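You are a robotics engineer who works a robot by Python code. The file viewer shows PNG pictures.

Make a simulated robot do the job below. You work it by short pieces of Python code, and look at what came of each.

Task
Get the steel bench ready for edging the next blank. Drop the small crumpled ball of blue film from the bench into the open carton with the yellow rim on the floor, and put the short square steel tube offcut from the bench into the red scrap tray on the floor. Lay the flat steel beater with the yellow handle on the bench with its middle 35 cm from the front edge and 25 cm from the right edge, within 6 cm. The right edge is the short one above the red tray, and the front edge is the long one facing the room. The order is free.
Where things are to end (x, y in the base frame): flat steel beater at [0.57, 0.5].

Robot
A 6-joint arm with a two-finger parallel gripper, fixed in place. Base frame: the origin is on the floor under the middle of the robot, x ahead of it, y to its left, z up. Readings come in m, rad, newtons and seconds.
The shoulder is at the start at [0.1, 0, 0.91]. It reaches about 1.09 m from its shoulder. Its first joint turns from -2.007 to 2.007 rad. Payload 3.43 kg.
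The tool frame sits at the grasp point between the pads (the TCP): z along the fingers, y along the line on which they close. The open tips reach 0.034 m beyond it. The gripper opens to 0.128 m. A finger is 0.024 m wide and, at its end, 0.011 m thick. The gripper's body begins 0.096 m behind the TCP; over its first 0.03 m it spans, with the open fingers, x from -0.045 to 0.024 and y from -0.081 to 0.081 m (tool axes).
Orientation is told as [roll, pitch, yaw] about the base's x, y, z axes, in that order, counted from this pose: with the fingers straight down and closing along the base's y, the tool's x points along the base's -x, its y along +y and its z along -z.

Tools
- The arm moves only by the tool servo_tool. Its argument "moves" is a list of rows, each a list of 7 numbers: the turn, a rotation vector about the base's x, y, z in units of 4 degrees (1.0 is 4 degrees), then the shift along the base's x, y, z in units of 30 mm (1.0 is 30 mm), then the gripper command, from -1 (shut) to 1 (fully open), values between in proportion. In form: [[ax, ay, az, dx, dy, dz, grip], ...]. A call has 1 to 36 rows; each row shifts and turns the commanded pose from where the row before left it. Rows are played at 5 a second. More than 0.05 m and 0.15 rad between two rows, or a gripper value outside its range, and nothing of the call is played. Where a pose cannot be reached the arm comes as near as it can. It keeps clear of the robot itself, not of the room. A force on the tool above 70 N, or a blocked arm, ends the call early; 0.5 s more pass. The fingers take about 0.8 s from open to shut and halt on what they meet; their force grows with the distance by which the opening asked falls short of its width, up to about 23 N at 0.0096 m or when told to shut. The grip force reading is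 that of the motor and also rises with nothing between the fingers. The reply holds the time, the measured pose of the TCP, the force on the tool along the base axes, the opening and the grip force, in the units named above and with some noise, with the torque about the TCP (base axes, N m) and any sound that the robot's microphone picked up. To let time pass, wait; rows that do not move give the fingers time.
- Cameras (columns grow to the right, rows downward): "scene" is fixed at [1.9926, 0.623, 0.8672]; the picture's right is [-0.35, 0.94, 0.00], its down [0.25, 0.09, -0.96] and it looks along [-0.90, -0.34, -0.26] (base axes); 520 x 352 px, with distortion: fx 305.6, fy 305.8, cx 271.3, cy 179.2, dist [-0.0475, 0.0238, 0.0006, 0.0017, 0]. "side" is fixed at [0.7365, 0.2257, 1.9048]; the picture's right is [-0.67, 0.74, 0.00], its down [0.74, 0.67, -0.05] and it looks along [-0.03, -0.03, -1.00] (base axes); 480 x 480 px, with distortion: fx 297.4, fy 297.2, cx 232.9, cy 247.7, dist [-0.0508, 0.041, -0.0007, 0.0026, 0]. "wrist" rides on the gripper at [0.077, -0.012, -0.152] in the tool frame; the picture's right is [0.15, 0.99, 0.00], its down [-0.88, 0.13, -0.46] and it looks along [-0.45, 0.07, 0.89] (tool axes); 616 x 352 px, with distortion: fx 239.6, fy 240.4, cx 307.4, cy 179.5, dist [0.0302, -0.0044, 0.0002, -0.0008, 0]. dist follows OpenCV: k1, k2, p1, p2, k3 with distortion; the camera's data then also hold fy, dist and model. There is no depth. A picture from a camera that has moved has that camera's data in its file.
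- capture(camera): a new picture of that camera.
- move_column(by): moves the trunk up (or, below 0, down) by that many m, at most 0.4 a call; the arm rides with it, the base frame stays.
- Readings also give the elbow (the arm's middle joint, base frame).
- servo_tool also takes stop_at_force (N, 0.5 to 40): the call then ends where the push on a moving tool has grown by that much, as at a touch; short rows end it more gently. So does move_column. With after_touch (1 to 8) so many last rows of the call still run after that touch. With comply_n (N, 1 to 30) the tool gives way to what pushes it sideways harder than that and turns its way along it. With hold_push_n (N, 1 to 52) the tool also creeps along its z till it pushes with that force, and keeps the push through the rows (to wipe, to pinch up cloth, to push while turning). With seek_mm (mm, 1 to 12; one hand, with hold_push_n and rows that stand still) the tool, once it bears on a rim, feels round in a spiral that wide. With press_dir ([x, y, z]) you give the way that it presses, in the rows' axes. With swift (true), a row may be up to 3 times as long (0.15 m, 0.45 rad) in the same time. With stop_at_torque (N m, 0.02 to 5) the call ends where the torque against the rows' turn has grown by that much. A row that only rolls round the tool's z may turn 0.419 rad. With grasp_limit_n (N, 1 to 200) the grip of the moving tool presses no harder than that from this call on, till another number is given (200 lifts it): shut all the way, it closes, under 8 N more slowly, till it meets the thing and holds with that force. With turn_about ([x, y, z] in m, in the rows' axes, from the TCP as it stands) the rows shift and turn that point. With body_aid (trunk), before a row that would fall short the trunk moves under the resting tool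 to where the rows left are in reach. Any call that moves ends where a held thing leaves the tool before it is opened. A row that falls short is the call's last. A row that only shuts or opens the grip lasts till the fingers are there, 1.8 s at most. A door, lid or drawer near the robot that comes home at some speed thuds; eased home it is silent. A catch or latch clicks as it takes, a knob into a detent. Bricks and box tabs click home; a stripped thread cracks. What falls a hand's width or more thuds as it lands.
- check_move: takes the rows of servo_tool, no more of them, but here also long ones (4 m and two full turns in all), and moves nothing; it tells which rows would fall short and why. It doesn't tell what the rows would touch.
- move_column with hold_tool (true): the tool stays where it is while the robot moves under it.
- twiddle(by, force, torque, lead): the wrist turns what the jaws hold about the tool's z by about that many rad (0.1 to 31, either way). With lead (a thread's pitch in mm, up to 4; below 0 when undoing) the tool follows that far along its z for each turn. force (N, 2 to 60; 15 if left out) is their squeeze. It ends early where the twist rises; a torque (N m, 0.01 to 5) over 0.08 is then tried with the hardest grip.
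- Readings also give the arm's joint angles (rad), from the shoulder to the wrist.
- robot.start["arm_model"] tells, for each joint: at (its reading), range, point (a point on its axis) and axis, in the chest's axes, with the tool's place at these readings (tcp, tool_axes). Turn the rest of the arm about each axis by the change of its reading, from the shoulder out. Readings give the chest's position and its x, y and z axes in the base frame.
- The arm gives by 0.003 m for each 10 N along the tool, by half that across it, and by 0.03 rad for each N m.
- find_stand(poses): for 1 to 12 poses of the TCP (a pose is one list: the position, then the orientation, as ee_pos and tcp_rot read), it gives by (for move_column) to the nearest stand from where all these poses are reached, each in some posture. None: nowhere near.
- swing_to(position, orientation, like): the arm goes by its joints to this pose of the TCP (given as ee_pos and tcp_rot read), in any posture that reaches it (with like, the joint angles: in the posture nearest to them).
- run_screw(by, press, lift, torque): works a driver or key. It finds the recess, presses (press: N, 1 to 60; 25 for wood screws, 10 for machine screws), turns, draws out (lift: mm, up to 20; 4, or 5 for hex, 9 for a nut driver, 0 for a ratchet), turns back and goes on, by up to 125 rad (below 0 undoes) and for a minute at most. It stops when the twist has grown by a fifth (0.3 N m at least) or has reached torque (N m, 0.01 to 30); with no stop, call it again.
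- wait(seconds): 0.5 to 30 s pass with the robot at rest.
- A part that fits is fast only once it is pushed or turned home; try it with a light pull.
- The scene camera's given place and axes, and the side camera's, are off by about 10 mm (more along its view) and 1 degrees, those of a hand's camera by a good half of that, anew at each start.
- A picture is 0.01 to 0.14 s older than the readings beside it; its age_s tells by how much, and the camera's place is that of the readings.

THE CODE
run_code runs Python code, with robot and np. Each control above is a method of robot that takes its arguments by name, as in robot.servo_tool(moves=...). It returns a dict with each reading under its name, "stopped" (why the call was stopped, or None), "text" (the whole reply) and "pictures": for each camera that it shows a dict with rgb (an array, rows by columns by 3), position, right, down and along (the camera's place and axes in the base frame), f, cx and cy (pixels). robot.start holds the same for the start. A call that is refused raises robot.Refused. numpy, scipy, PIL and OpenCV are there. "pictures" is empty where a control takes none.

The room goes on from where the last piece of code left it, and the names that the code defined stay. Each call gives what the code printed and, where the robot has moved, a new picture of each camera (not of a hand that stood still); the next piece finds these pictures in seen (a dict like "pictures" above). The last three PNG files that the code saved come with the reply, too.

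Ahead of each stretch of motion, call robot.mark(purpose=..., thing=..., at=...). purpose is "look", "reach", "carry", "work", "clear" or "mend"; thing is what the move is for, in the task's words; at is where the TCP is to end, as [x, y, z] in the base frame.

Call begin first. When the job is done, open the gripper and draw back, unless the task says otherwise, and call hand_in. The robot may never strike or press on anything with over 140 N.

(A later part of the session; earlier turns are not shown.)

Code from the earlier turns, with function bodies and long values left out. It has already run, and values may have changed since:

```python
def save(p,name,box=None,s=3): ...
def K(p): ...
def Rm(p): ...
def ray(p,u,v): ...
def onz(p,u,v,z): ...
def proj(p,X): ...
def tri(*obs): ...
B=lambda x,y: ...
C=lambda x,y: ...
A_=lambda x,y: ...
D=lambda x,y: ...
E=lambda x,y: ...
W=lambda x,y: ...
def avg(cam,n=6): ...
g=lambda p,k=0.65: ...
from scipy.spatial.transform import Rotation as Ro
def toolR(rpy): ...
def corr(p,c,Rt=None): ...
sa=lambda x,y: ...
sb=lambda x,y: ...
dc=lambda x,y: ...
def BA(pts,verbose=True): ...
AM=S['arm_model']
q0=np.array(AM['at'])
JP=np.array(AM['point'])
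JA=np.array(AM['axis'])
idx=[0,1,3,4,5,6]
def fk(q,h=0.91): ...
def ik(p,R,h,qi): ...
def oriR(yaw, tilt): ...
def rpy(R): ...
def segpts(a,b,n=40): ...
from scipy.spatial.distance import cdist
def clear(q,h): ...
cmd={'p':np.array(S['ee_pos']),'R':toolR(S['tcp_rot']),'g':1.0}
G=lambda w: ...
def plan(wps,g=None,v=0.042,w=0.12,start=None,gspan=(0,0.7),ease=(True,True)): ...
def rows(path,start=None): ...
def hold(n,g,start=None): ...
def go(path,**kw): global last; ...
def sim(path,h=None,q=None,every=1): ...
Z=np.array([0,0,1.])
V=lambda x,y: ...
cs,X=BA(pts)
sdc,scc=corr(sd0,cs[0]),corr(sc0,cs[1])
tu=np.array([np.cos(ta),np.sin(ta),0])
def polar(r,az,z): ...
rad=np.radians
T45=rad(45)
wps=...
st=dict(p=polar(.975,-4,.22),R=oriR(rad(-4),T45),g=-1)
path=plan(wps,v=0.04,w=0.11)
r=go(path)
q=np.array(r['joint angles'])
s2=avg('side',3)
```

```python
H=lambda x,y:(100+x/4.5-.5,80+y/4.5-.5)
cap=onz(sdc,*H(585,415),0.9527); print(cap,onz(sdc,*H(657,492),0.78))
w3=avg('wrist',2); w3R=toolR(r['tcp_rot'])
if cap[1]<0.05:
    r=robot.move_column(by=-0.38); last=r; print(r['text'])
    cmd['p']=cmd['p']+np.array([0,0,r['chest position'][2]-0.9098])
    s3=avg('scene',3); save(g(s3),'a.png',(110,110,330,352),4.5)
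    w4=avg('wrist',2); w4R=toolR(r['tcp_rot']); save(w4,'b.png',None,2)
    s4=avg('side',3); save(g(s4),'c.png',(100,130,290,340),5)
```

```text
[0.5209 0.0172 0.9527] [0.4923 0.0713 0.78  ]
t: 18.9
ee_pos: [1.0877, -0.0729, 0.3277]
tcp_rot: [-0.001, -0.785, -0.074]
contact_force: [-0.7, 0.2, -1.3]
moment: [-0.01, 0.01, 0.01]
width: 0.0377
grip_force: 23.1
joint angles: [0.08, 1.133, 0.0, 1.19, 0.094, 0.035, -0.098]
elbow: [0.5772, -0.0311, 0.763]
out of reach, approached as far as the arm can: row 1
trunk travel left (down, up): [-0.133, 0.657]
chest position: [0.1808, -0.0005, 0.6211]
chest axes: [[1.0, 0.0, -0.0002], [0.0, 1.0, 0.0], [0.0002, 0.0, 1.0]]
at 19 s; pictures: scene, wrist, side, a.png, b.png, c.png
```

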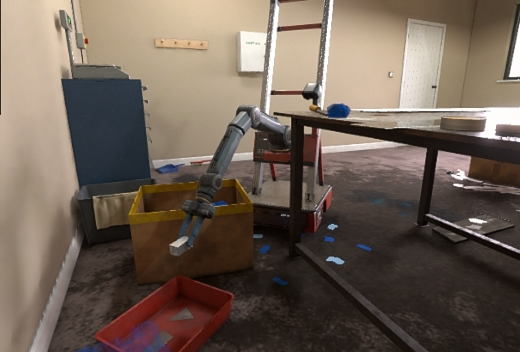

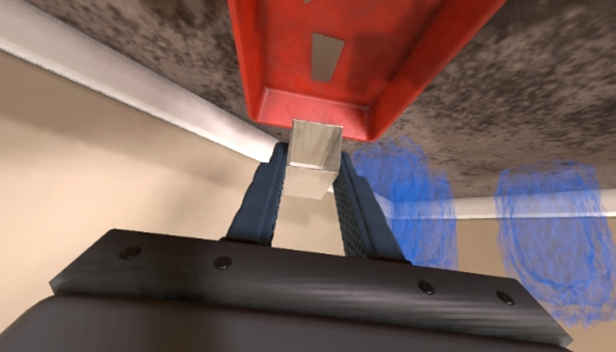

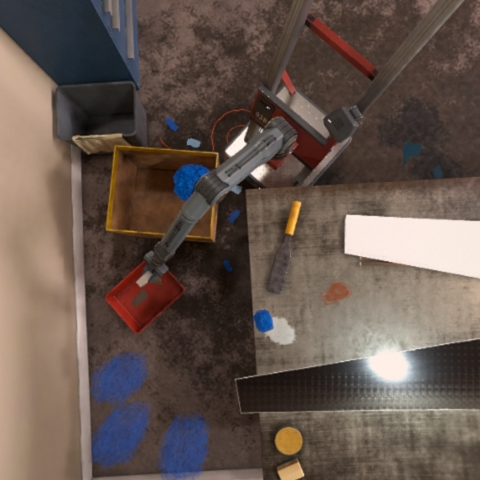

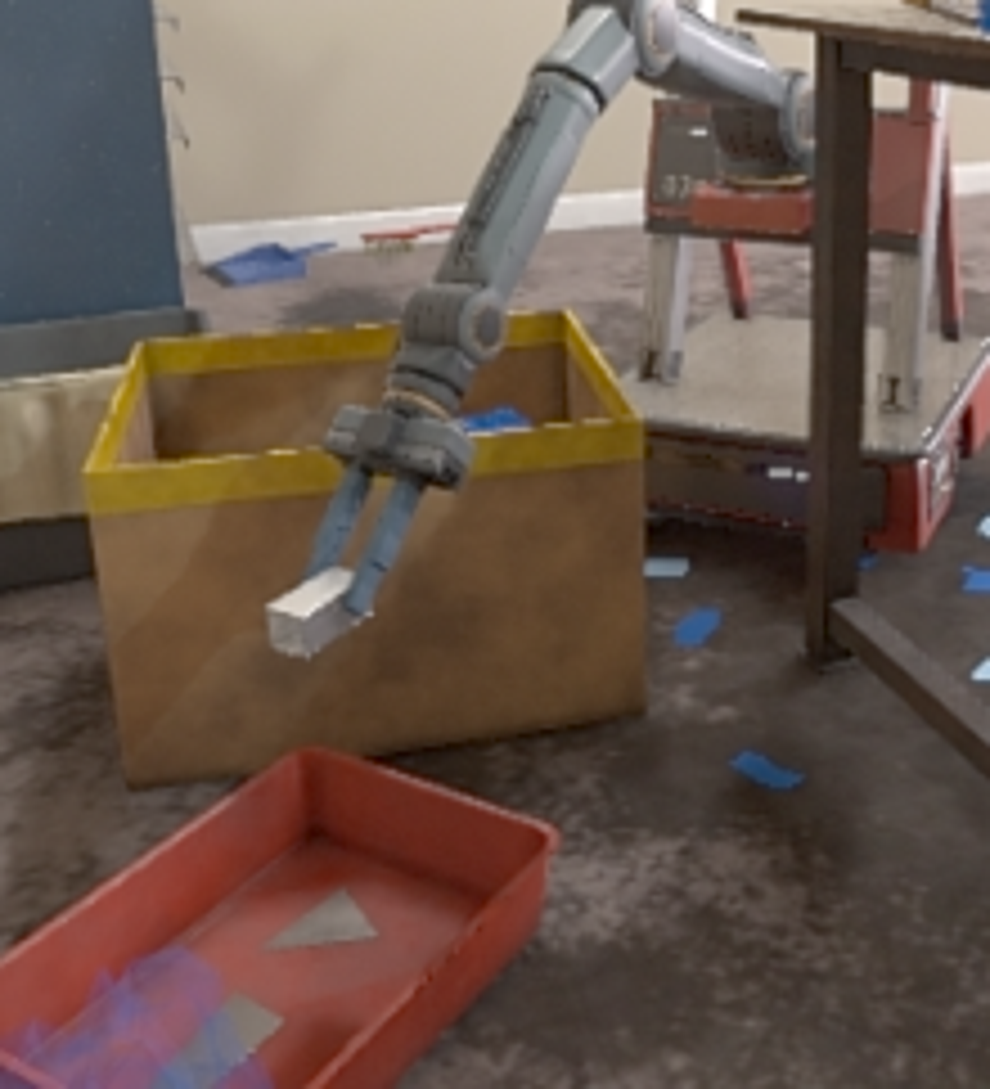

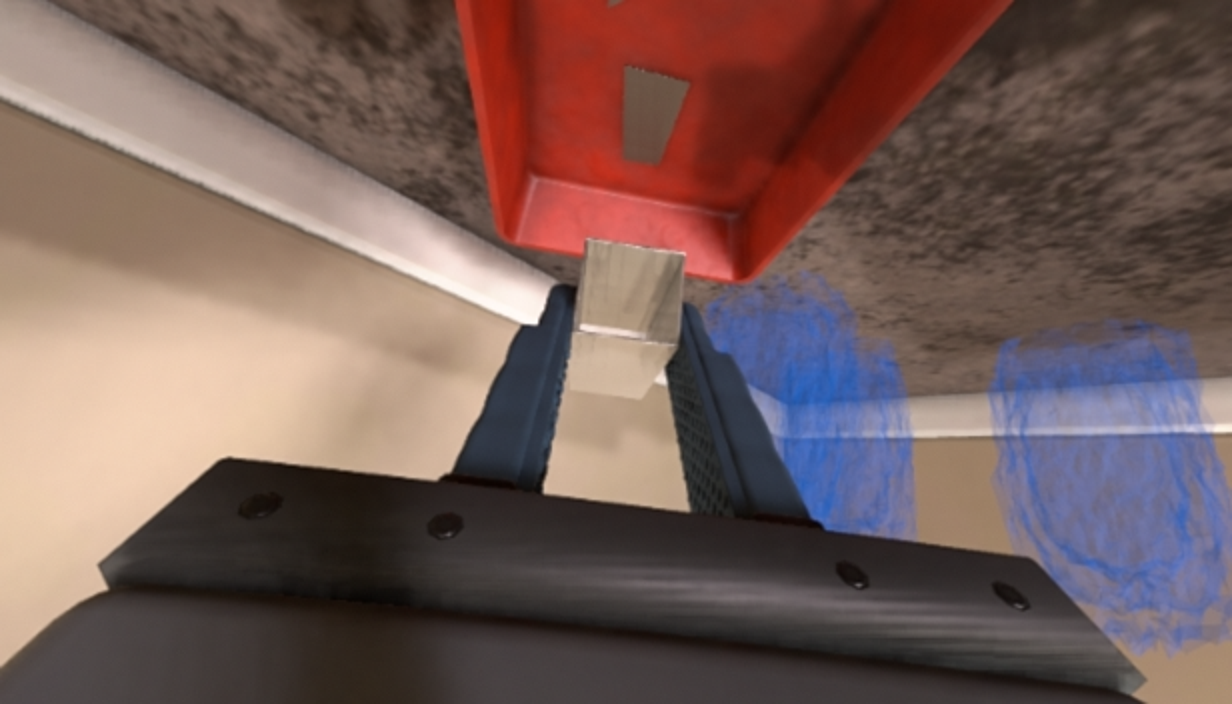

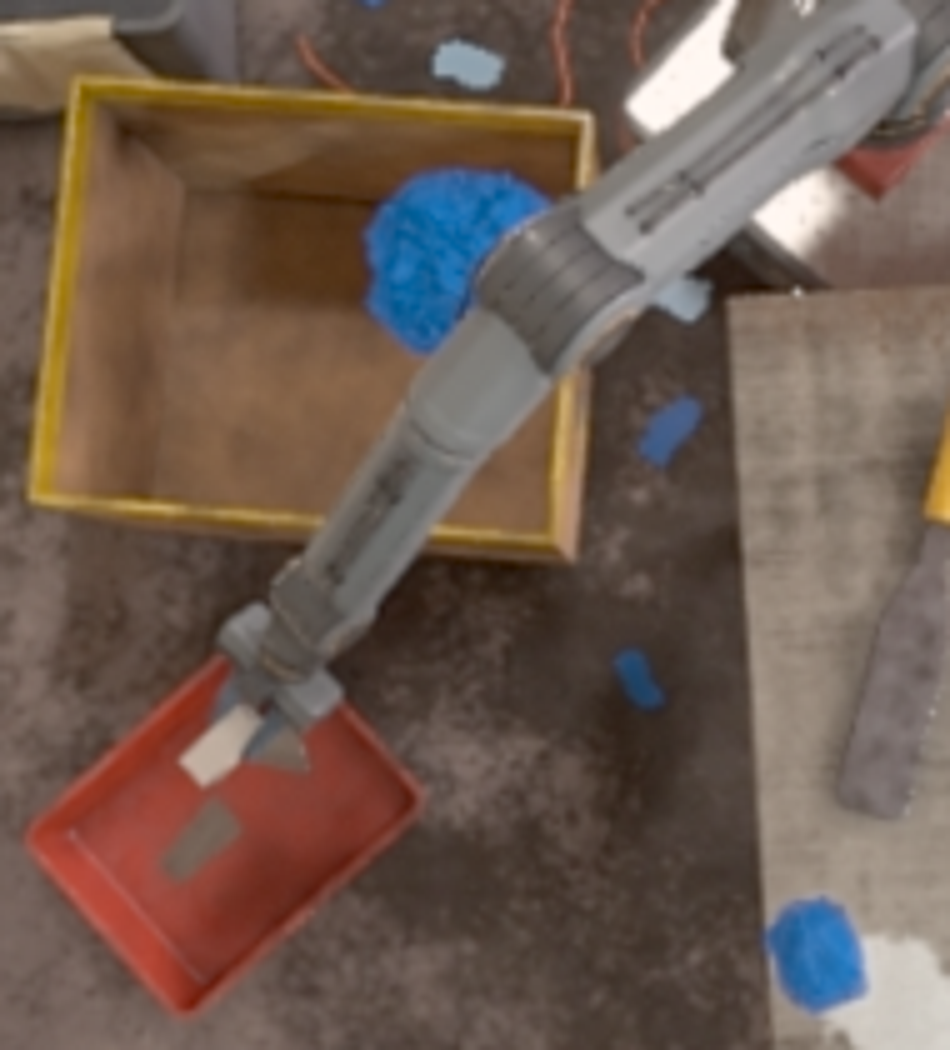

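```python
cmd['p']=np.array(r['ee_pos']); cmd['R']=toolR(r['tcp_rot'])
chx=lambda h:0.0997+0.281*(0.9098-h)
def fk(q,h=0.91):
    R=np.eye(3);t=np.zeros(3);fr={}
    for i in idx:
        Ri=Ro.from_rotvec(JA[i]/np.linalg.norm(JA[i])*(q[i]-q0[i])).as_matrix()
        t=t+R@(JP[i]-Ri@JP[i]);R=R@Ri;fr[i]=(R,t+np.array([chx(h),0,h]))
    f=lambda i,p:fr[i][0]@p+fr[i][1]
    return dict(tcp=f(6,np.array(AM['tcp'])),R=R@np.array(AM['tool_axes']).T,sh=f(1,JP[1]),el=f(3,JP[3]),fa=f(4,JP[4]),wr=f(5,JP[5]),ax=fr[3][0]@JA[3])
print(fk(np.array(r['joint angles']),.6211)['tcp'],r['ee_pos'])
w4c=corr(w4,cs[2],w4R); print('tray far floor',onz(w4c,*W(535,178),.004),onz(w4c,*W(738,216),.004),'rim',onz(w4c,*W(505,243),.09),onz(w4c,*W(747,280),.09))
tpoly=np.array([X['tT'],X['tR'],X['tR']+X['tL']-X['tT'],X['tL']]); tc=tpoly.mean(0); tin=tc+(tpoly-tc)*[.95,.93,1]
trim=np.vstack([segpts(P_[i],P_[(i+1)%4],100) for P_ in(tpoly,tin) for i in range(4)])
def hand_pts(p,R,w=.07):
    pts_=[[x,y,z] for x in(-.012,.012) for y in(-w/2-.02,0,w/2+.02) for z in np.linspace(-.096,.034,20)]
    pts_+=[[x,y,z] for x in(-.045,.024) for y in np.linspace(-.081,.081,9) for z in(-.096,-.11,-.126)]
    pts_+=[[x,y,z] for x in(.06,.095) for y in(-.04,.02) for z in(-.14,-.17)]
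    return p+np.array(pts_)@R.T
# tube corners in the tool frame
Rgm=toolR([0.008,-0.786,1.79]); pgm=np.array([0.6958,0.5307,0.8221]); tv=np.cross(Z,tu)
tube=np.array([(np.array([.697,.5194,.781])+a*tu+b*tv+c*Z-pgm)@Rgm for a in(0,.088) for b in(-.019,.019) for c in(0,.038)])
hl=0.492
for y in(-.04,0,.02):
  for x in(1.11,1.125,1.14):
    for tl in(30,35,40):
        a=np.arctan2(y,x-chx(hl)); R=oriR(a,rad(tl)); z=.004-(tube@R.T)[:,2].min(); p=np.array([x,y,z])
        q,e=ik(p,R,hl,[0,1.4,0,.9,0,.3,0])
        print(p.round(3),tl,q[idx].round(2),round(e,4),clear(q,hl)[0],'tray gap',cdist(hand_pts(p,R),trim).min().round(3),'tip z',hand_pts(p,R)[:,2].min().round(3))
```

```text
[ 1.0876 -0.0718  0.3274] [1.0877, -0.0729, 0.3277]
tray far floor [ 1.4178 -0.1994  0.004 ] [1.4458 0.0574 0.004 ] rim [ 1.4302 -0.223   0.09  ] [1.4509 0.0732 0.09  ]
[ 1.11  -0.04   0.064] 30 [0.04 1.41 0.87 0.   0.35 0.  ] 0.0 (np.float64(0.016), 'fore') tray gap 0.02 tip z 0.028
[ 1.11  -0.04   0.058] 35 [0.04 1.39 0.95 0.   0.19 0.  ] 0.0 (np.float64(0.006), 'fore') tray gap 0.013 tip z 0.023
[ 1.11  -0.04   0.052] 40 [ 0.04  1.39  1.02 -0.    0.04  0.  ] 0.0 (np.float64(-0.007), 'fore') tray gap 0.004 tip z 0.018
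[ 1.125 -0.04   0.064] 30 [0.04 1.46 0.75 0.   0.41 0.  ] 0.0 (np.float64(0.014), 'fore') tray gap 0.033 tip z 0.028
[ 1.125 -0.04   0.058] 35 [0.04 1.43 0.86 0.   0.24 0.  ] 0.0 (np.float64(0.005), 'fore') tray gap 0.025 tip z 0.023
[ 1.125 -0.04   0.052] 40 [ 0.04  1.43  0.93 -0.    0.09  0.  ] 0.0 (np.float64(-0.006), 'fore') tray gap 0.016 tip z 0.018
[ 1.14  -0.04   0.064] 30 [ 0.04  1.52  0.61  0.    0.48 -0.  ] 0.0 (np.float64(0.006), 'fore') tray gap 0.046 tip z 0.028
[ 1.14  -0.04   0.058] 35 [0.04 1.49 0.74 0.   0.3  0.  ] 0.0 (np.float64(0.002), 'fore') tray gap 0.034 tip z 0.023
[ 1.14  -0.04   0.052] 40 [ 0.04  1.47  0.83 -0.    0.14  0.  ] 0.0 (np.float64(-0.007), 'fore') tray gap 0.02 tip z 0.018
[1.11  0.    0.064] 30 [0.   1.4  0.87 0.   0.34 0.  ] 0.0 (np.float64(0.028), 'fore') tray gap 0.015 tip z 0.028
[1.11  0.    0.058] 35 [0.   1.39 0.96 0.   0.18 0.  ] 0.0 (np.float64(0.019), 'fore') tray gap 0.008 tip z 0.023
[1.11  0.    0.052] 40 [ 0.    1.39  1.02 -0.    0.03  0.  ] 0.0 (np.float64(0.007), 'fore') tray gap 0.003 tip z 0.018
[1.125 0.    0.064] 30 [0.   1.45 0.76 0.   0.4  0.  ] 0.0 (np.float64(0.025), 'fore') tray gap 0.028 tip z 0.028
[1.125 0.    0.058] 35 [0.   1.43 0.86 0.   0.24 0.  ] 0.0 (np.float64(0.018), 'fore') tray gap 0.02 tip z 0.023
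[1.125 0.    0.052] 40 [ 0.    1.42  0.94 -0.    0.08  0.  ] 0.0 (np.float64(0.007), 'fore') tray gap 0.01 tip z 0.018
[1.14  0.    0.064] 30 [ 0.    1.52  0.62  0.    0.48 -0.  ] 0.0 (np.float64(0.017), 'fore') tray gap 0.037 tip z 0.028
[1.14  0.    0.058] 35 [0.   1.48 0.75 0.   0.3  0.  ] 0.0 (np.float64(0.014), 'fore') tray gap 0.032 tip z 0.023
[1.14  0.    0.052] 40 [ 0.    1.47  0.84 -0.    0.14  0.  ] 0.0 (np.float64(0.005), 'fore') tray gap 0.02 tip z 0.018
[1.11  0.02  0.064] 30 [-0.02  1.4   0.87  0.    0.34  0.  ] 0.0 (np.float64(0.034), 'fore') tray gap 0.012 tip z 0.028
[1.11  0.02  0.058] 35 [-0.02  1.39  0.96  0.    0.18  0.  ] 0.0 (np.float64(0.025), 'fore') tray gap 0.005 tip z 0.023
[1.11  0.02  0.052] 40 [-0.02  1.39  1.02 -0.    0.03  0.  ] 0.0 (np.float64(0.013), 'fore') tray gap 0.002 tip z 0.018
[1.125 0.02  0.064] 30 [-0.02  1.45  0.76  0.    0.4   0.  ] 0.0 (np.float64(0.03), 'fore') tray gap 0.018 tip z 0.028
[1.125 0.02  0.058] 35 [-0.02  1.43  0.86  0.    0.24  0.  ] 0.0 (np.float64(0.023), 'fore') tray gap 0.017 tip z 0.023
[1.125 0.02  0.052] 40 [-0.02  1.42  0.93 -0.    0.08  0.  ] 0.0 (np.float64(0.013), 'fore') tray gap 0.008 tip z 0.018
[1.14  0.02  0.064] 30 [-0.02  1.52  0.62  0.    0.48 -0.  ] 0.0 (np.float64(0.022), 'fore') tray gap 0.017 tip z 0.028
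[1.14  0.02  0.058] 35 [-0.02  1.48  0.75  0.    0.3   0.  ] 0.0 (np.float64(0.019), 'fore') tray gap 0.018 tip z 0.023
[1.14  0.02  0.052] 40 [-0.02  1.47  0.83 -0.    0.14  0.  ] 0.0 (np.float64(0.011), 'fore') tray gap 0.019 tip z 0.018
at 19 s; pictures: none, as the robot has not moved
```

```python
T33=rad(33)
def aim(p,h,t): return oriR(np.arctan2(p[1],p[0]-chx(h)),t)
pA=np.array([1.122,-0.04,0.30]); path=plan([(pA,aim(pA,.56,T33))],v=.025,w=.06)
q=sim(path); ok=True
for dz in np.linspace(0,.13,5):
    q,e=ik(pA-dz*Z,path[-1]['R'],.6211-dz*.988,q); c=clear(q,.6211-dz*.988); print(round(dz,3),q[idx].round(2),round(e,4),c); ok&=(e<.002 and c[0][0]>.02 and c[1][0]>.0)
ck=robot.check_move(moves=rows(path))['text']; print(ck)
if ok and 'every row' in ck:
    robot.mark(purpose="carry",thing="short square steel tube offcut",at=[1.125,0.0,0.06])
    r=go(path)
    r=robot.move_column(by=-0.13); last=r; print(r['text'])
    s3=avg('scene',3); save(g(s3),'a.png',(110,110,330,352),4.5)
    s4=avg('side',3); save(g(s4),'c.png',(100,130,290,340),5)
```

```text
0 [ 1.091 -0.07   0.325] [ 0.08  1.14  1.16  0.05  0.07 -0.05] 0.0 [(0.06, 'cam'), (0.048, 'up')]
1 [ 1.096 -0.064  0.321] [ 0.07  1.17  1.1   0.01  0.14 -0.02] 0.0 [(0.07, 'cam'), (0.051, 'up')]
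2 [ 1.105 -0.056  0.314] [ 0.06  1.21  1.    0.    0.24 -0.  ] 0.0 [(0.083, 'cam'), (0.057, 'up')]
3 [ 1.113 -0.048  0.307] [ 0.05  1.27  0.89 -0.    0.36  0.  ] 0.0 [(0.097, 'cam'), (0.066, 'up')]
4 [ 1.119 -0.043  0.302] [ 0.05  1.31  0.79 -0.    0.44  0.  ] 0.0 [(0.107, 'cam'), (0.076, 'up')]
5 [ 1.122 -0.04   0.3  ] [ 0.04  1.34  0.74 -0.    0.49  0.  ] 0.0 [(0.112, 'cam'), (0.082, 'up')]
0.0 [ 0.04  1.34  0.74 -0.    0.49  0.  ] 0.0 ((np.float64(0.112), 'cam'), (np.float64(0.082), 'up'))
0.032 [ 0.04  1.3   0.81 -0.    0.45  0.  ] 0.0 ((np.float64(0.108), 'cam'), (np.float64(0.1), 'up'))
0.065 [ 0.04  1.27  0.88  0.    0.42 -0.  ] 0.0 ((np.float64(0.112), 'cam'), (np.float64(0.12), 'up'))
0.098 [ 0.04  1.24  0.94  0.    0.38 -0.  ] 0.0 ((np.float64(0.098), 'fore'), (np.float64(0.141), 'up'))
0.13 [ 0.04  1.22  0.99  0.    0.35 -0.  ] 0.0 ((np.float64(0.078), 'fore'), (np.float64(0.164), 'up'))
every row is in reach
t: 20.5
ee_pos: [1.1211, -0.0376, 0.3005]
tcp_rot: [0.002, -0.577, -0.043]
contact_force: [-0.1, 0.1, -0.8]
moment: [0.02, 0.04, 0.02]
width: 0.0377
grip_force: 22.7
joint angles: [0.04, 1.333, 0.0, 0.747, 0.0, 0.483, 0.002]
elbow: [0.6005, -0.0169, 0.6795]
joints allow a turn about the tool's z of: [2.967, -2.967]
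trunk travel left (down, up): [-0.133, 0.657]
chest position: [0.1808, -0.0005, 0.6211]
chest axes: [[1.0, 0.0, -0.0002], [0.0, 1.0, 0.0], [0.0002, 0.0, 1.0]]
err [-0.0009  0.0024  0.0005] [ 0.0016 -0.0011  0.0014]
t: 22.6
ee_pos: [1.1227, -0.0392, 0.1696]
tcp_rot: [0.003, -0.575, -0.043]
contact_force: [0.1, 0.3, -1.5]
moment: [0.01, 0.07, -0.01]
width: 0.0377
grip_force: 22.7
joint angles: [0.044, 1.208, 0.0, 1.002, 0.007, 0.356, -0.007]
elbow: [0.6248, -0.0195, 0.5979]
trunk travel left (down, up): [-0.003, 0.787]
chest position: [0.2178, 0.0012, 0.487]
chest axes: [[1.0, 0.0, -0.0002], [0.0, 1.0, 0.0], [0.0002, 0.0, 1.0]]
at 23 s; pictures: scene, wrist, side, a.png, c.png
```

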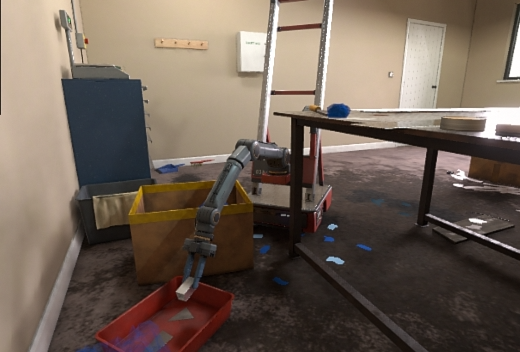

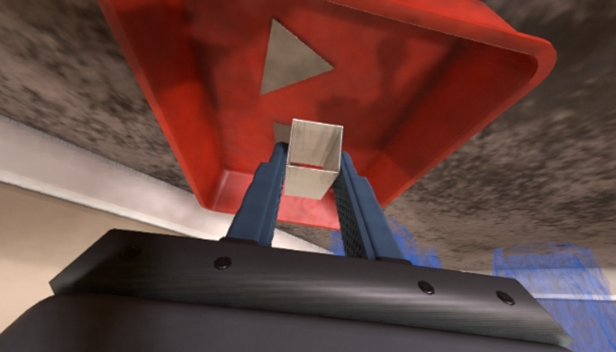

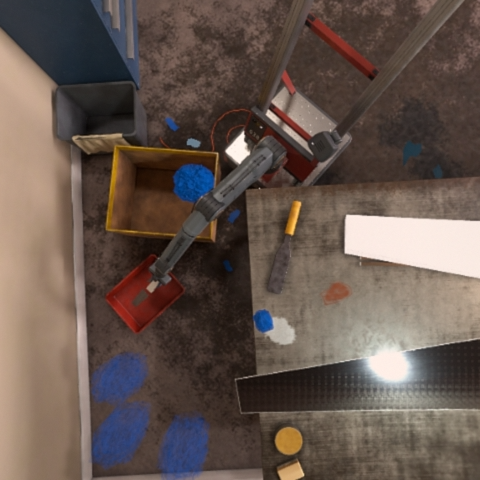

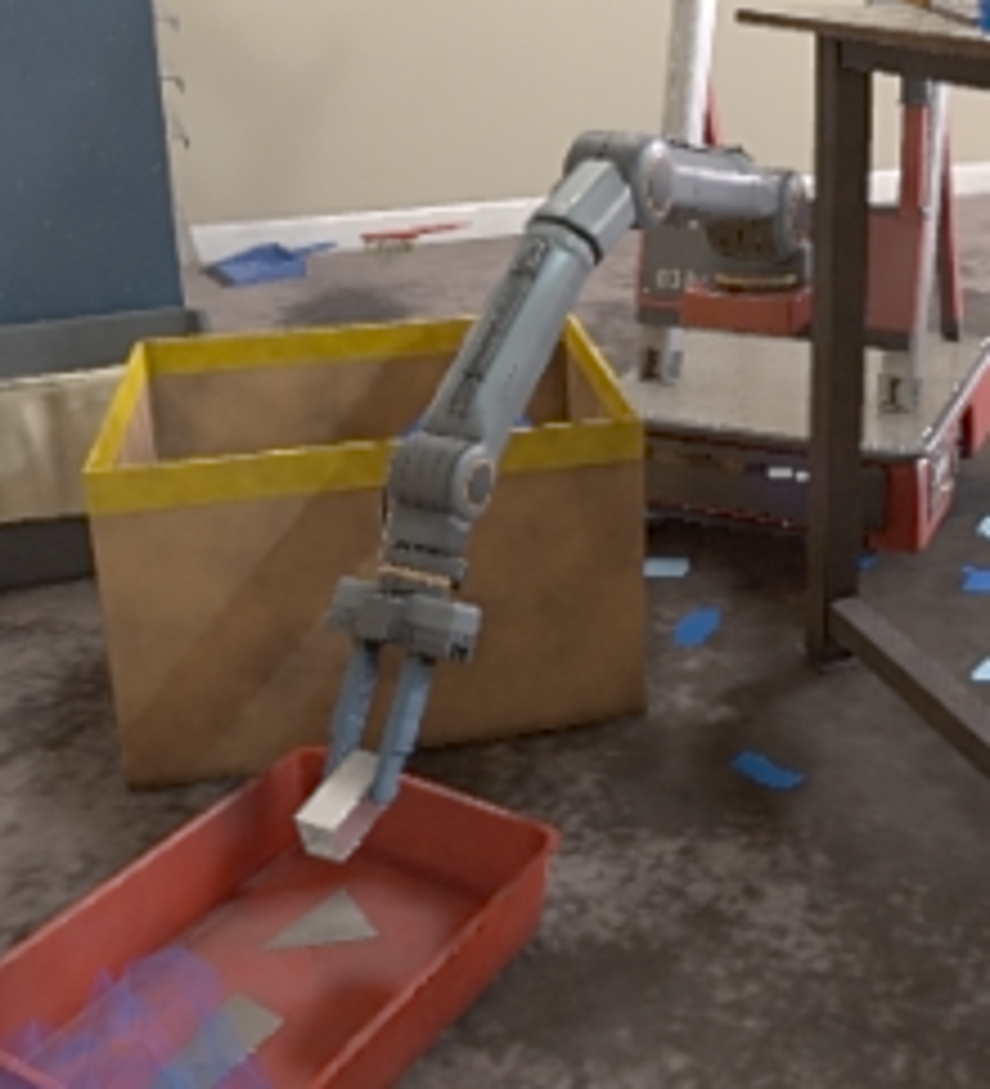

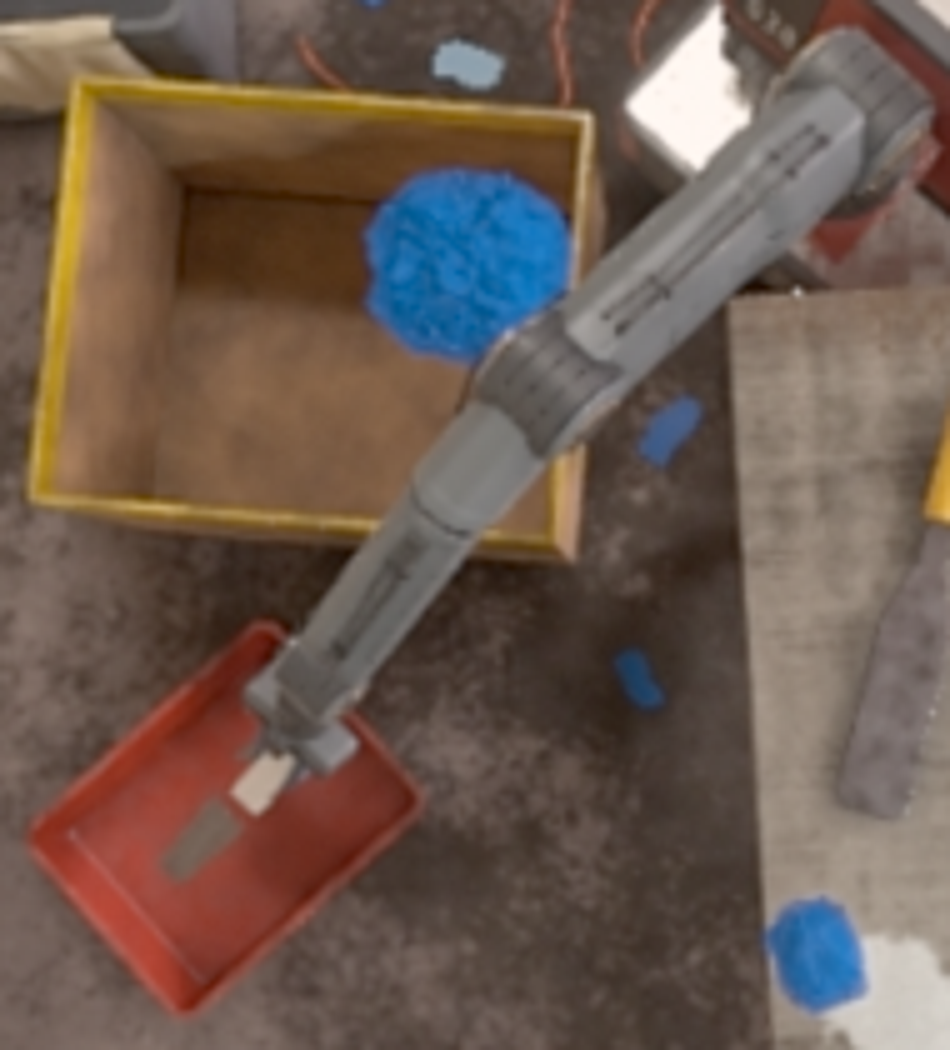

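```python
cmd['p']=np.array(r['ee_pos']); cmd['R']=toolR(r['tcp_rot'])
w5=corr(seen['wrist'],cs[2],cmd['R']); print('rim',[onz(w5,*a,.09) for a in[(554,50),(520,36),(487,4)]],'tri',[onz(w5,*a,.005) for a in[(273,18),(334,68),(260,94)]])
pB=np.array([1.128,0.003,0.078]); RB=aim(pB,.487,T33)
path=plan([(np.array([1.127,-0.003,0.115]),RB),(pB,RB)],v=.022,w=.06)
sim(path); print([cdist(hand_pts(b['p'],b['R']),trim).min().round(3) for b in path])
r=go(path)
path=plan([(pB-0.021*Z,RB)],v=.005,ease=(False,False))
r=go(path,stop_at_force=3)
s3=avg('scene',3); save(g(s3),'a.png',(110,160,290,352),5)
```

```text
rim [array([1.0568, 0.1084, 0.09  ]), array([1.051 , 0.0808, 0.09  ]), array([1.0366, 0.0487, 0.09  ])] tri [array([ 1.1037, -0.092 ,  0.005 ]), array([ 1.1479, -0.0232,  0.005 ]), array([ 1.1997, -0.1135,  0.005 ])]
0 [ 1.123 -0.034  0.165] [ 0.04  1.22  1.    0.01  0.35 -0.01] 0.0 [(0.076, 'fore'), (0.168, 'up')]
1 [ 1.124 -0.024  0.154] [ 0.03  1.24  0.98  0.    0.35 -0.  ] 0.0 [(0.073, 'fore'), (0.173, 'up')]
2 [ 1.126 -0.013  0.138] [ 0.01  1.27  0.96  0.    0.34 -0.  ] 0.0 [(0.067, 'fore'), (0.182, 'up')]
3 [ 1.127 -0.004  0.119] [ 0.01  1.31  0.93  0.01  0.33 -0.01] 0.0 [(0.058, 'fore'), (0.193, 'up')]
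4 [1.128 0.001 0.099] [-0.    1.35  0.9   0.01  0.32 -0.01] 0.0 [(0.047, 'fore'), (0.205, 'up')]
5 [1.128 0.003 0.085] [-0.    1.38  0.87  0.    0.32 -0.  ] 0.0 [(0.038, 'fore'), (0.213, 'up')]
6 [1.128 0.003 0.078] [-0.    1.39  0.86  0.    0.31  0.  ] 0.0 [(0.034, 'fore'), (0.218, 'up')]
[np.float64(0.082), np.float64(0.069), np.float64(0.052), np.float64(0.04), np.float64(0.035), np.float64(0.034), np.float64(0.034)]
t: 24.4
ee_pos: [1.128, 0.0026, 0.079]
tcp_rot: [0.004, -0.575, 0.001]
contact_force: [-0.3, 1.0, -0.9]
moment: [-0.02, 0.09, 0.02]
width: 0.0377
grip_force: 22.6
joint angles: [-0.002, 1.398, 0.0, 0.846, 0.014, 0.319, -0.012]
elbow: [0.6378, 0.0002, 0.5169]
joints allow a turn about the tool's z of: [2.967, -2.967]
trunk travel left (down, up): [-0.003, 0.787]
chest position: [0.2178, 0.0012, 0.4871]
chest axes: [[1.0, 0.0, -0.0002], [0.0, 1.0, 0.0], [0.0002, 0.0, 1.0]]
err [ 0.     -0.0004  0.001 ] [ 0.0034  0.001  -0.0001]
t: 26.1
ee_pos: [1.1277, 0.0035, 0.0609]
tcp_rot: [0.004, -0.575, 0.001]
contact_force: [0.3, -0.3, -0.8]
moment: [0.01, 0.03, 0.02]
width: 0.0377
grip_force: 22.7
joint angles: [-0.003, 1.436, 0.0, 0.813, 0.01, 0.316, -0.007]
elbow: [0.6389, 0.0033, 0.5034]
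joints allow a turn about the tool's z of: [2.967, -2.967]
trunk travel left (down, up): [-0.003, 0.787]
chest position: [0.2178, 0.0012, 0.487]
chest axes: [[1.0, 0.0, -0.0002], [0.0, 1.0, 0.0], [0.0002, 0.0, 1.0]]
stopped in row 5: the force on the tool changed by as much as was asked; the commanded pose now lies on the row's line, as far along as the tool got
err [-0.0003  0.0005  0.0039] [ 0.0034  0.001  -0.0001]
at 26 s; pictures: scene, wrist, side, a.png
```

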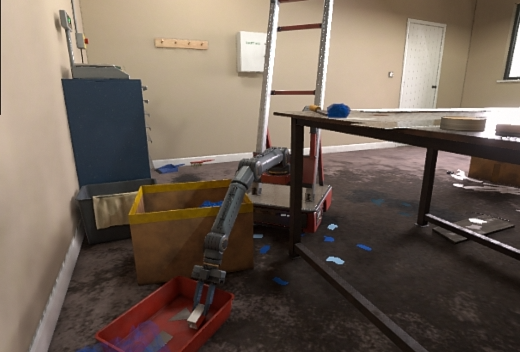

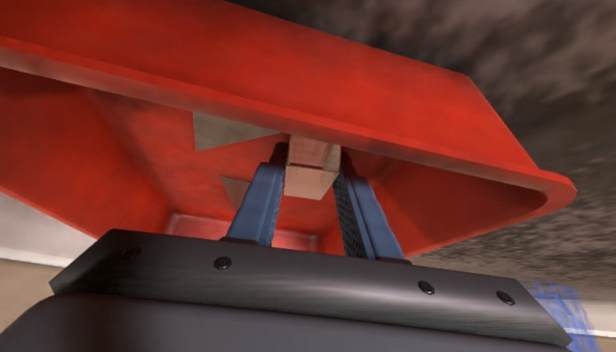

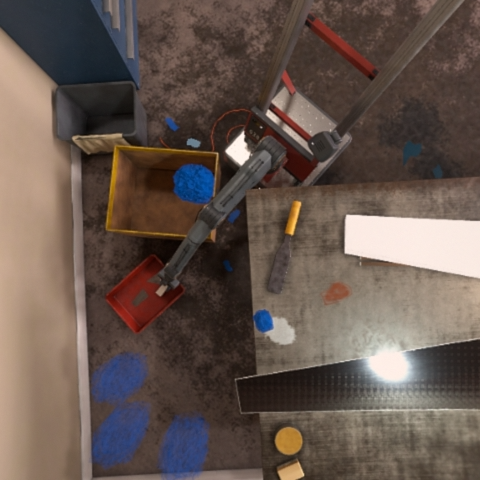

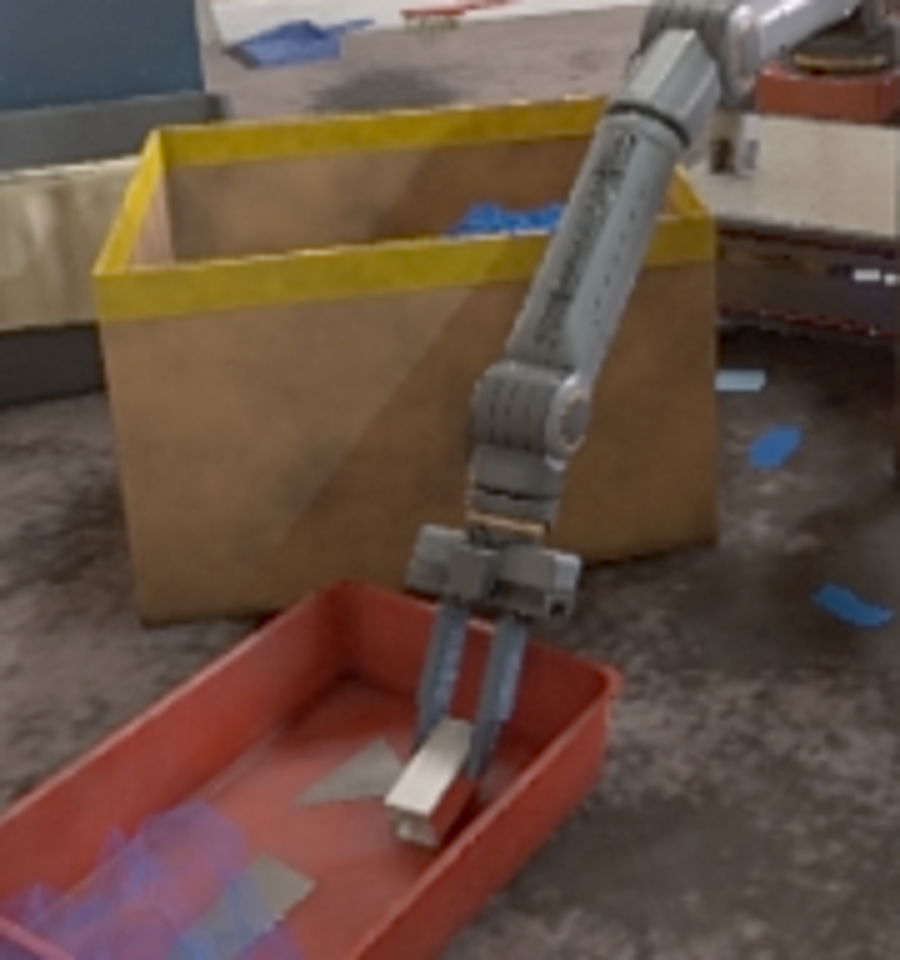

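```python
cmd['p']=np.array([1.128,0.003,0.0605])
p1=np.array([1.118,-0.005,0.15]); p2=np.array([1.07,-0.075,0.35]); p3=np.array([0.92,-0.11,0.52])
op=hold(1,G(0.072))
path=plan([(p1,aim(p1,.487,T33)),(p2,aim(p2,.487,rad(27))),(p3,aim(p3,.65,rad(12)))],start=op[-1],v=.04)
q=sim(path); print([cdist(hand_pts(b['p'],b['R'],.075),trim).min().round(3) for b in path[:5]])
ok=True; qq=np.array(last['joint angles'])
for b in path:
    qq,e=ik(b['p'],b['R'],.487,qq); c=clear(qq,.487); ok&=(e<.002 and c[0][0]>.02 and c[1][0]>.01)
for dz in np.linspace(0,.4,9):
    q,e=ik(p3+dz*Z,path[-1]['R'],.487+dz*.99,q); c=clear(q,.487+dz*.99); print(round(dz,3),q[idx].round(2),round(e,4),c); ok&=(e<.002 and c[0][0]>.02 and c[1][0]>.01)
ck=robot.check_move(moves=rows(op+path))['text']; print(ck,ok)
if ok and 'every row' in ck:
    robot.mark(purpose="clear",thing="short square steel tube offcut",at=[float(x) for x in p3])
    r=go(op+path)
```

```text
0 [1.127 0.003 0.074] [-0.    1.4   0.86 -0.    0.31  0.  ] 0.0 [(0.031, 'fore'), (0.219, 'up')]
1 [1.124 0.001 0.101] [-0.    1.34  0.92 -0.    0.31  0.  ] 0.0 [(0.048, 'fore'), (0.201, 'up')]
2 [ 1.12  -0.003  0.138] [ 0.    1.25  1.   -0.    0.32  0.  ] 0.0 [(0.069, 'fore'), (0.175, 'up')]
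3 [ 1.114 -0.01   0.176] [ 0.01  1.18  1.05 -0.01  0.35  0.01] 0.0 [(0.091, 'fore'), (0.148, 'elb')]
4 [ 1.108 -0.021  0.212] [ 0.02  1.11  1.08 -0.01  0.4   0.01] 0.0 [(0.111, 'fore'), (0.125, 'elb')]
5 [ 1.101 -0.035  0.247] [ 0.04  1.05  1.11 -0.    0.46  0.01] 0.0 [(0.098, 'cam'), (0.105, 'elb')]
6 [ 1.092 -0.05   0.281] [0.06 0.99 1.13 0.   0.51 0.  ] 0.0 [(0.087, 'cam'), (0.088, 'elb')]
7 [ 1.082 -0.064  0.316] [ 0.07  0.93  1.15  0.    0.57 -0.  ] 0.0 [(0.087, 'cam'), (0.072, 'elb')]
8 [ 1.07  -0.075  0.35 ] [ 0.09  0.87  1.17  0.    0.63 -0.  ] 0.0 [(0.099, 'cam'), (0.055, 'elb')]
9 [ 1.053 -0.083  0.384] [ 0.1   0.82  1.17  0.    0.73 -0.  ] 0.0 [(0.124, 'cam'), (0.042, 'elb')]
10 [ 1.032 -0.091  0.415] [ 0.11  0.76  1.18  0.    0.82 -0.01] 0.0 [(0.15, 'cam'), (0.031, 'elb')]
11 [ 1.007 -0.097  0.444] [ 0.12  0.7   1.21  0.    0.9  -0.01] 0.0 [(0.163, 'hand'), (0.024, 'elb')]
12 [ 0.98  -0.103  0.47 ] [ 0.14  0.64  1.24  0.    0.97 -0.01] 0.0 [(0.177, 'hand'), (0.024, 'elb')]
13 [ 0.952 -0.107  0.495] [ 0.15  0.58  1.28  0.    1.04 -0.01] 0.0 [(0.193, 'hand'), (0.03, 'elb')]
14 [ 0.931 -0.109  0.512] [ 0.15  0.53  1.3   0.    1.08 -0.01] 0.0 [(0.206, 'hand'), (0.037, 'elb')]
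15 [ 0.92 -0.11  0.52] [ 0.16  0.51  1.32  0.    1.1  -0.01] 0.0 [(0.212, 'hand'), (0.042, 'elb')]
[np.float64(0.032), np.float64(0.033), np.float64(0.041), np.float64(0.069), np.float64(0.103)]
0.0 [ 0.16  0.51  1.32  0.    1.1  -0.01] 0.0 ((np.float64(0.212), 'hand'), (np.float64(0.042), 'elb'))
0.05 [ 0.15  0.55  1.26  0.    1.13 -0.01] 0.0 ((np.float64(0.262), 'hand'), (np.float64(0.07), 'elb'))
0.1 [ 0.15  0.59  1.2   0.    1.15 -0.  ] 0.0 ((np.float64(0.299), 'up'), (np.float64(0.096), 'up'))
0.15 [ 0.15  0.62  1.13  0.    1.18 -0.  ] 0.0 ((np.float64(0.338), 'up'), (np.float64(0.118), 'up'))
0.2 [ 0.14  0.67  1.06 -0.    1.21  0.  ] 0.0 ((np.float64(0.38), 'up'), (np.float64(0.141), 'up'))
0.25 [ 0.14  0.71  0.98 -0.    1.24  0.  ] 0.0 ((np.float64(0.424), 'up'), (np.float64(0.167), 'up'))
0.3 [ 0.14  0.76  0.9  -0.    1.27  0.01] 0.0 ((np.float64(0.469), 'up'), (np.float64(0.194), 'up'))
0.35 [ 0.14  0.81  0.8  -0.    1.32  0.01] 0.0 ((np.float64(0.515), 'up'), (np.float64(0.222), 'up'))
0.4 [ 0.13  0.87  0.69 -0.    1.37  0.01] 0.0 ((np.float64(0.561), 'up'), (np.float64(0.252), 'up'))
every row is in reach True
t: 30.6
ee_pos: [0.9198, -0.1112, 0.5208]
tcp_rot: [-0.003, -0.213, -0.148]
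contact_force: [0.2, 0.4, -0.7]
moment: [0.04, 0.01, 0.01]
width: 0.0714
grip_force: 0.0
joint angles: [0.155, 0.511, 0.0, 1.316, -0.003, 1.101, -0.005]
elbow: [0.4563, -0.0362, 0.8359]
joints allow a turn about the tool's z of: [2.967, -2.967]
trunk travel left (down, up): [-0.003, 0.787]
chest position: [0.2178, 0.0012, 0.487]
chest axes: [[1.0, 0.0, -0.0001], [0.0, 1.0, 0.0], [0.0001, 0.0, 1.0]]
err [-0.0002 -0.0012  0.0008] [-0.0034 -0.0031 -0.0025]
at 31 s; pictures: scene, wrist, side
```

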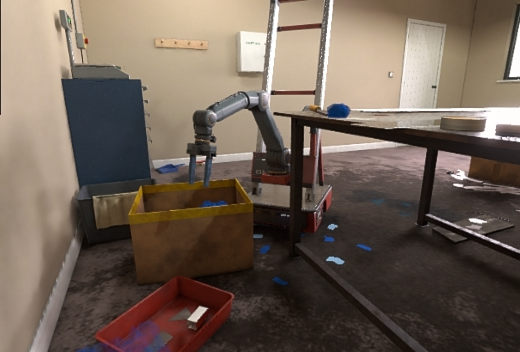

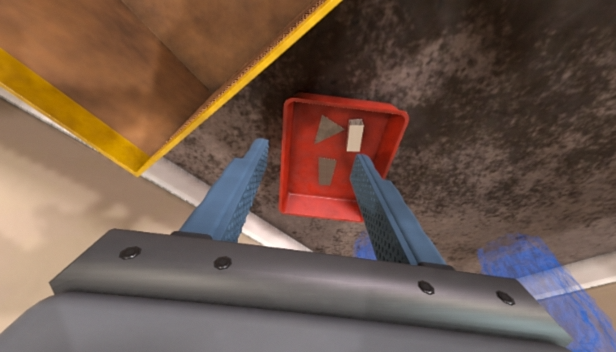

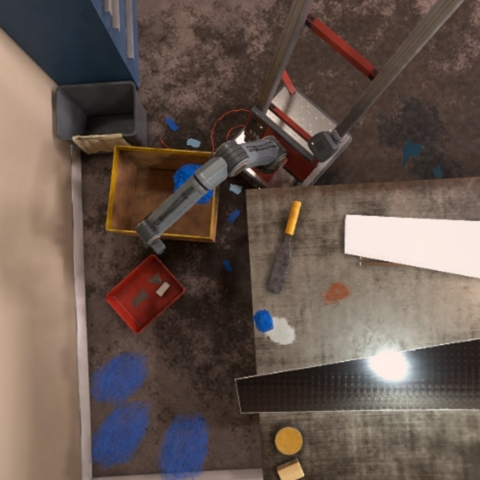

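```python
h0=onz(sdc,*B(405,186),.796); h1=onz(sdc,*B(356,388),.796); tip=onz(sdc,*B(265,738),.784); print(h0,h1,tip)
bu=(tip-h0)*[1,1,0]; Lb=np.linalg.norm(bu); bu/=Lb; ba=np.arctan2(bu[1],bu[0]); print(Lb,np.degrees(ba))
gb=h0+bu*0.195; gb[2]=0.818
robot.mark(purpose="reach",thing="flat steel beater with the yellow handle",at=[float(x) for x in gb])
r=robot.move_column(by=0.4); last=r; print(r['text'])
cmd['p']=np.array(r['ee_pos']); cmd['R']=toolR(r['tcp_rot'])
if r['ee_pos'][2]>0.89 and not r['stopped']:
    preb=gb+0.075*Z-0.015*bu
    path=plan([(np.array([0.66,0.22,0.925]),oriR(rad(19),rad(3))),(preb,oriR(ba,0))],g=G(0.085))
    sim(path,every=3)
    r=go(path)
    w6=avg('wrist',3); w6R=toolR(r['tcp_rot']); save(w6,'a.png',None,2.2)
    s3=avg('scene',4); save(g(s3),'b.png',(280,60,380,130),10)
```

```text
[0.3999 0.2495 0.796 ] [0.5175 0.3103 0.796 ] [0.7202 0.4136 0.784 ]
0.3599065453328201 27.12029147129614
t: 36.0
ee_pos: [0.9194, -0.1102, 0.9211]
tcp_rot: [-0.003, -0.211, -0.147]
contact_force: [-0.5, 0.0, -0.9]
moment: [0.01, 0.02, 0.02]
width: 0.0714
grip_force: 0.0
joint angles: [0.133, 0.871, 0.0, 0.698, -0.007, 1.361, 0.017]
elbow: [0.4522, -0.0454, 1.1244]
trunk travel left (down, up): [-0.403, 0.387]
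chest position: [0.1064, 0.0, 0.885]
chest axes: [[1.0, 0.0, -0.0001], [0.0, 1.0, 0.0], [0.0001, 0.0, 1.0]]
0 [ 0.911 -0.099  0.921] [ 0.12  0.83  0.76 -0.01  1.34  0.01] 0.0 [(0.563, 'up'), (0.258, 'up')]
3 [ 0.846 -0.01   0.924] [ 0.01  0.62  1.12 -0.01  1.23 -0.  ] 0.0 [(0.563, 'up'), (0.273, 'up')]
6 [0.771 0.086 0.925] [-0.13  0.46  1.37 -0.01  1.19  0.  ] 0.0 [(0.563, 'up'), (0.253, 'hand')]
9 [0.693 0.18  0.925] [-0.3   0.35  1.53 -0.01  1.19  0.03] 0.0 [(0.563, 'up'), (0.204, 'hand')]
12 [0.614 0.272 0.916] [-0.49  0.29  1.63 -0.    1.19  0.1 ] 0.0 [(0.563, 'up'), (0.194, 'hand')]
15 [0.56  0.332 0.893] [-0.63  0.29  1.69  0.    1.16  0.16] 0.0 [(0.563, 'up'), (0.204, 'hand')]
t: 39.6
ee_pos: [0.5595, 0.3312, 0.8918]
tcp_rot: [-0.001, 0.002, 0.472]
contact_force: [-0.2, -0.8, 0.4]
moment: [0.03, 0.01, 0.0]
width: 0.0849
grip_force: 0.0
joint angles: [-0.634, 0.293, 0.0, 1.691, -0.002, 1.159, 0.161]
elbow: [0.2362, 0.095, 1.2746]
joints allow a turn about the tool's z of: [2.793, -3.142]
trunk travel left (down, up): [-0.403, 0.387]
chest position: [0.1064, 0.0001, 0.8849]
chest axes: [[1.0, -0.0001, -0.0001], [0.0001, 1.0, -0.0001], [0.0001, 0.0001, 1.0]]
err [-0.0006 -0.0004 -0.0012] [-0.0018  0.0013 -0.0013]
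at 40 s; pictures: scene, wrist, side, a.png, b.png
```

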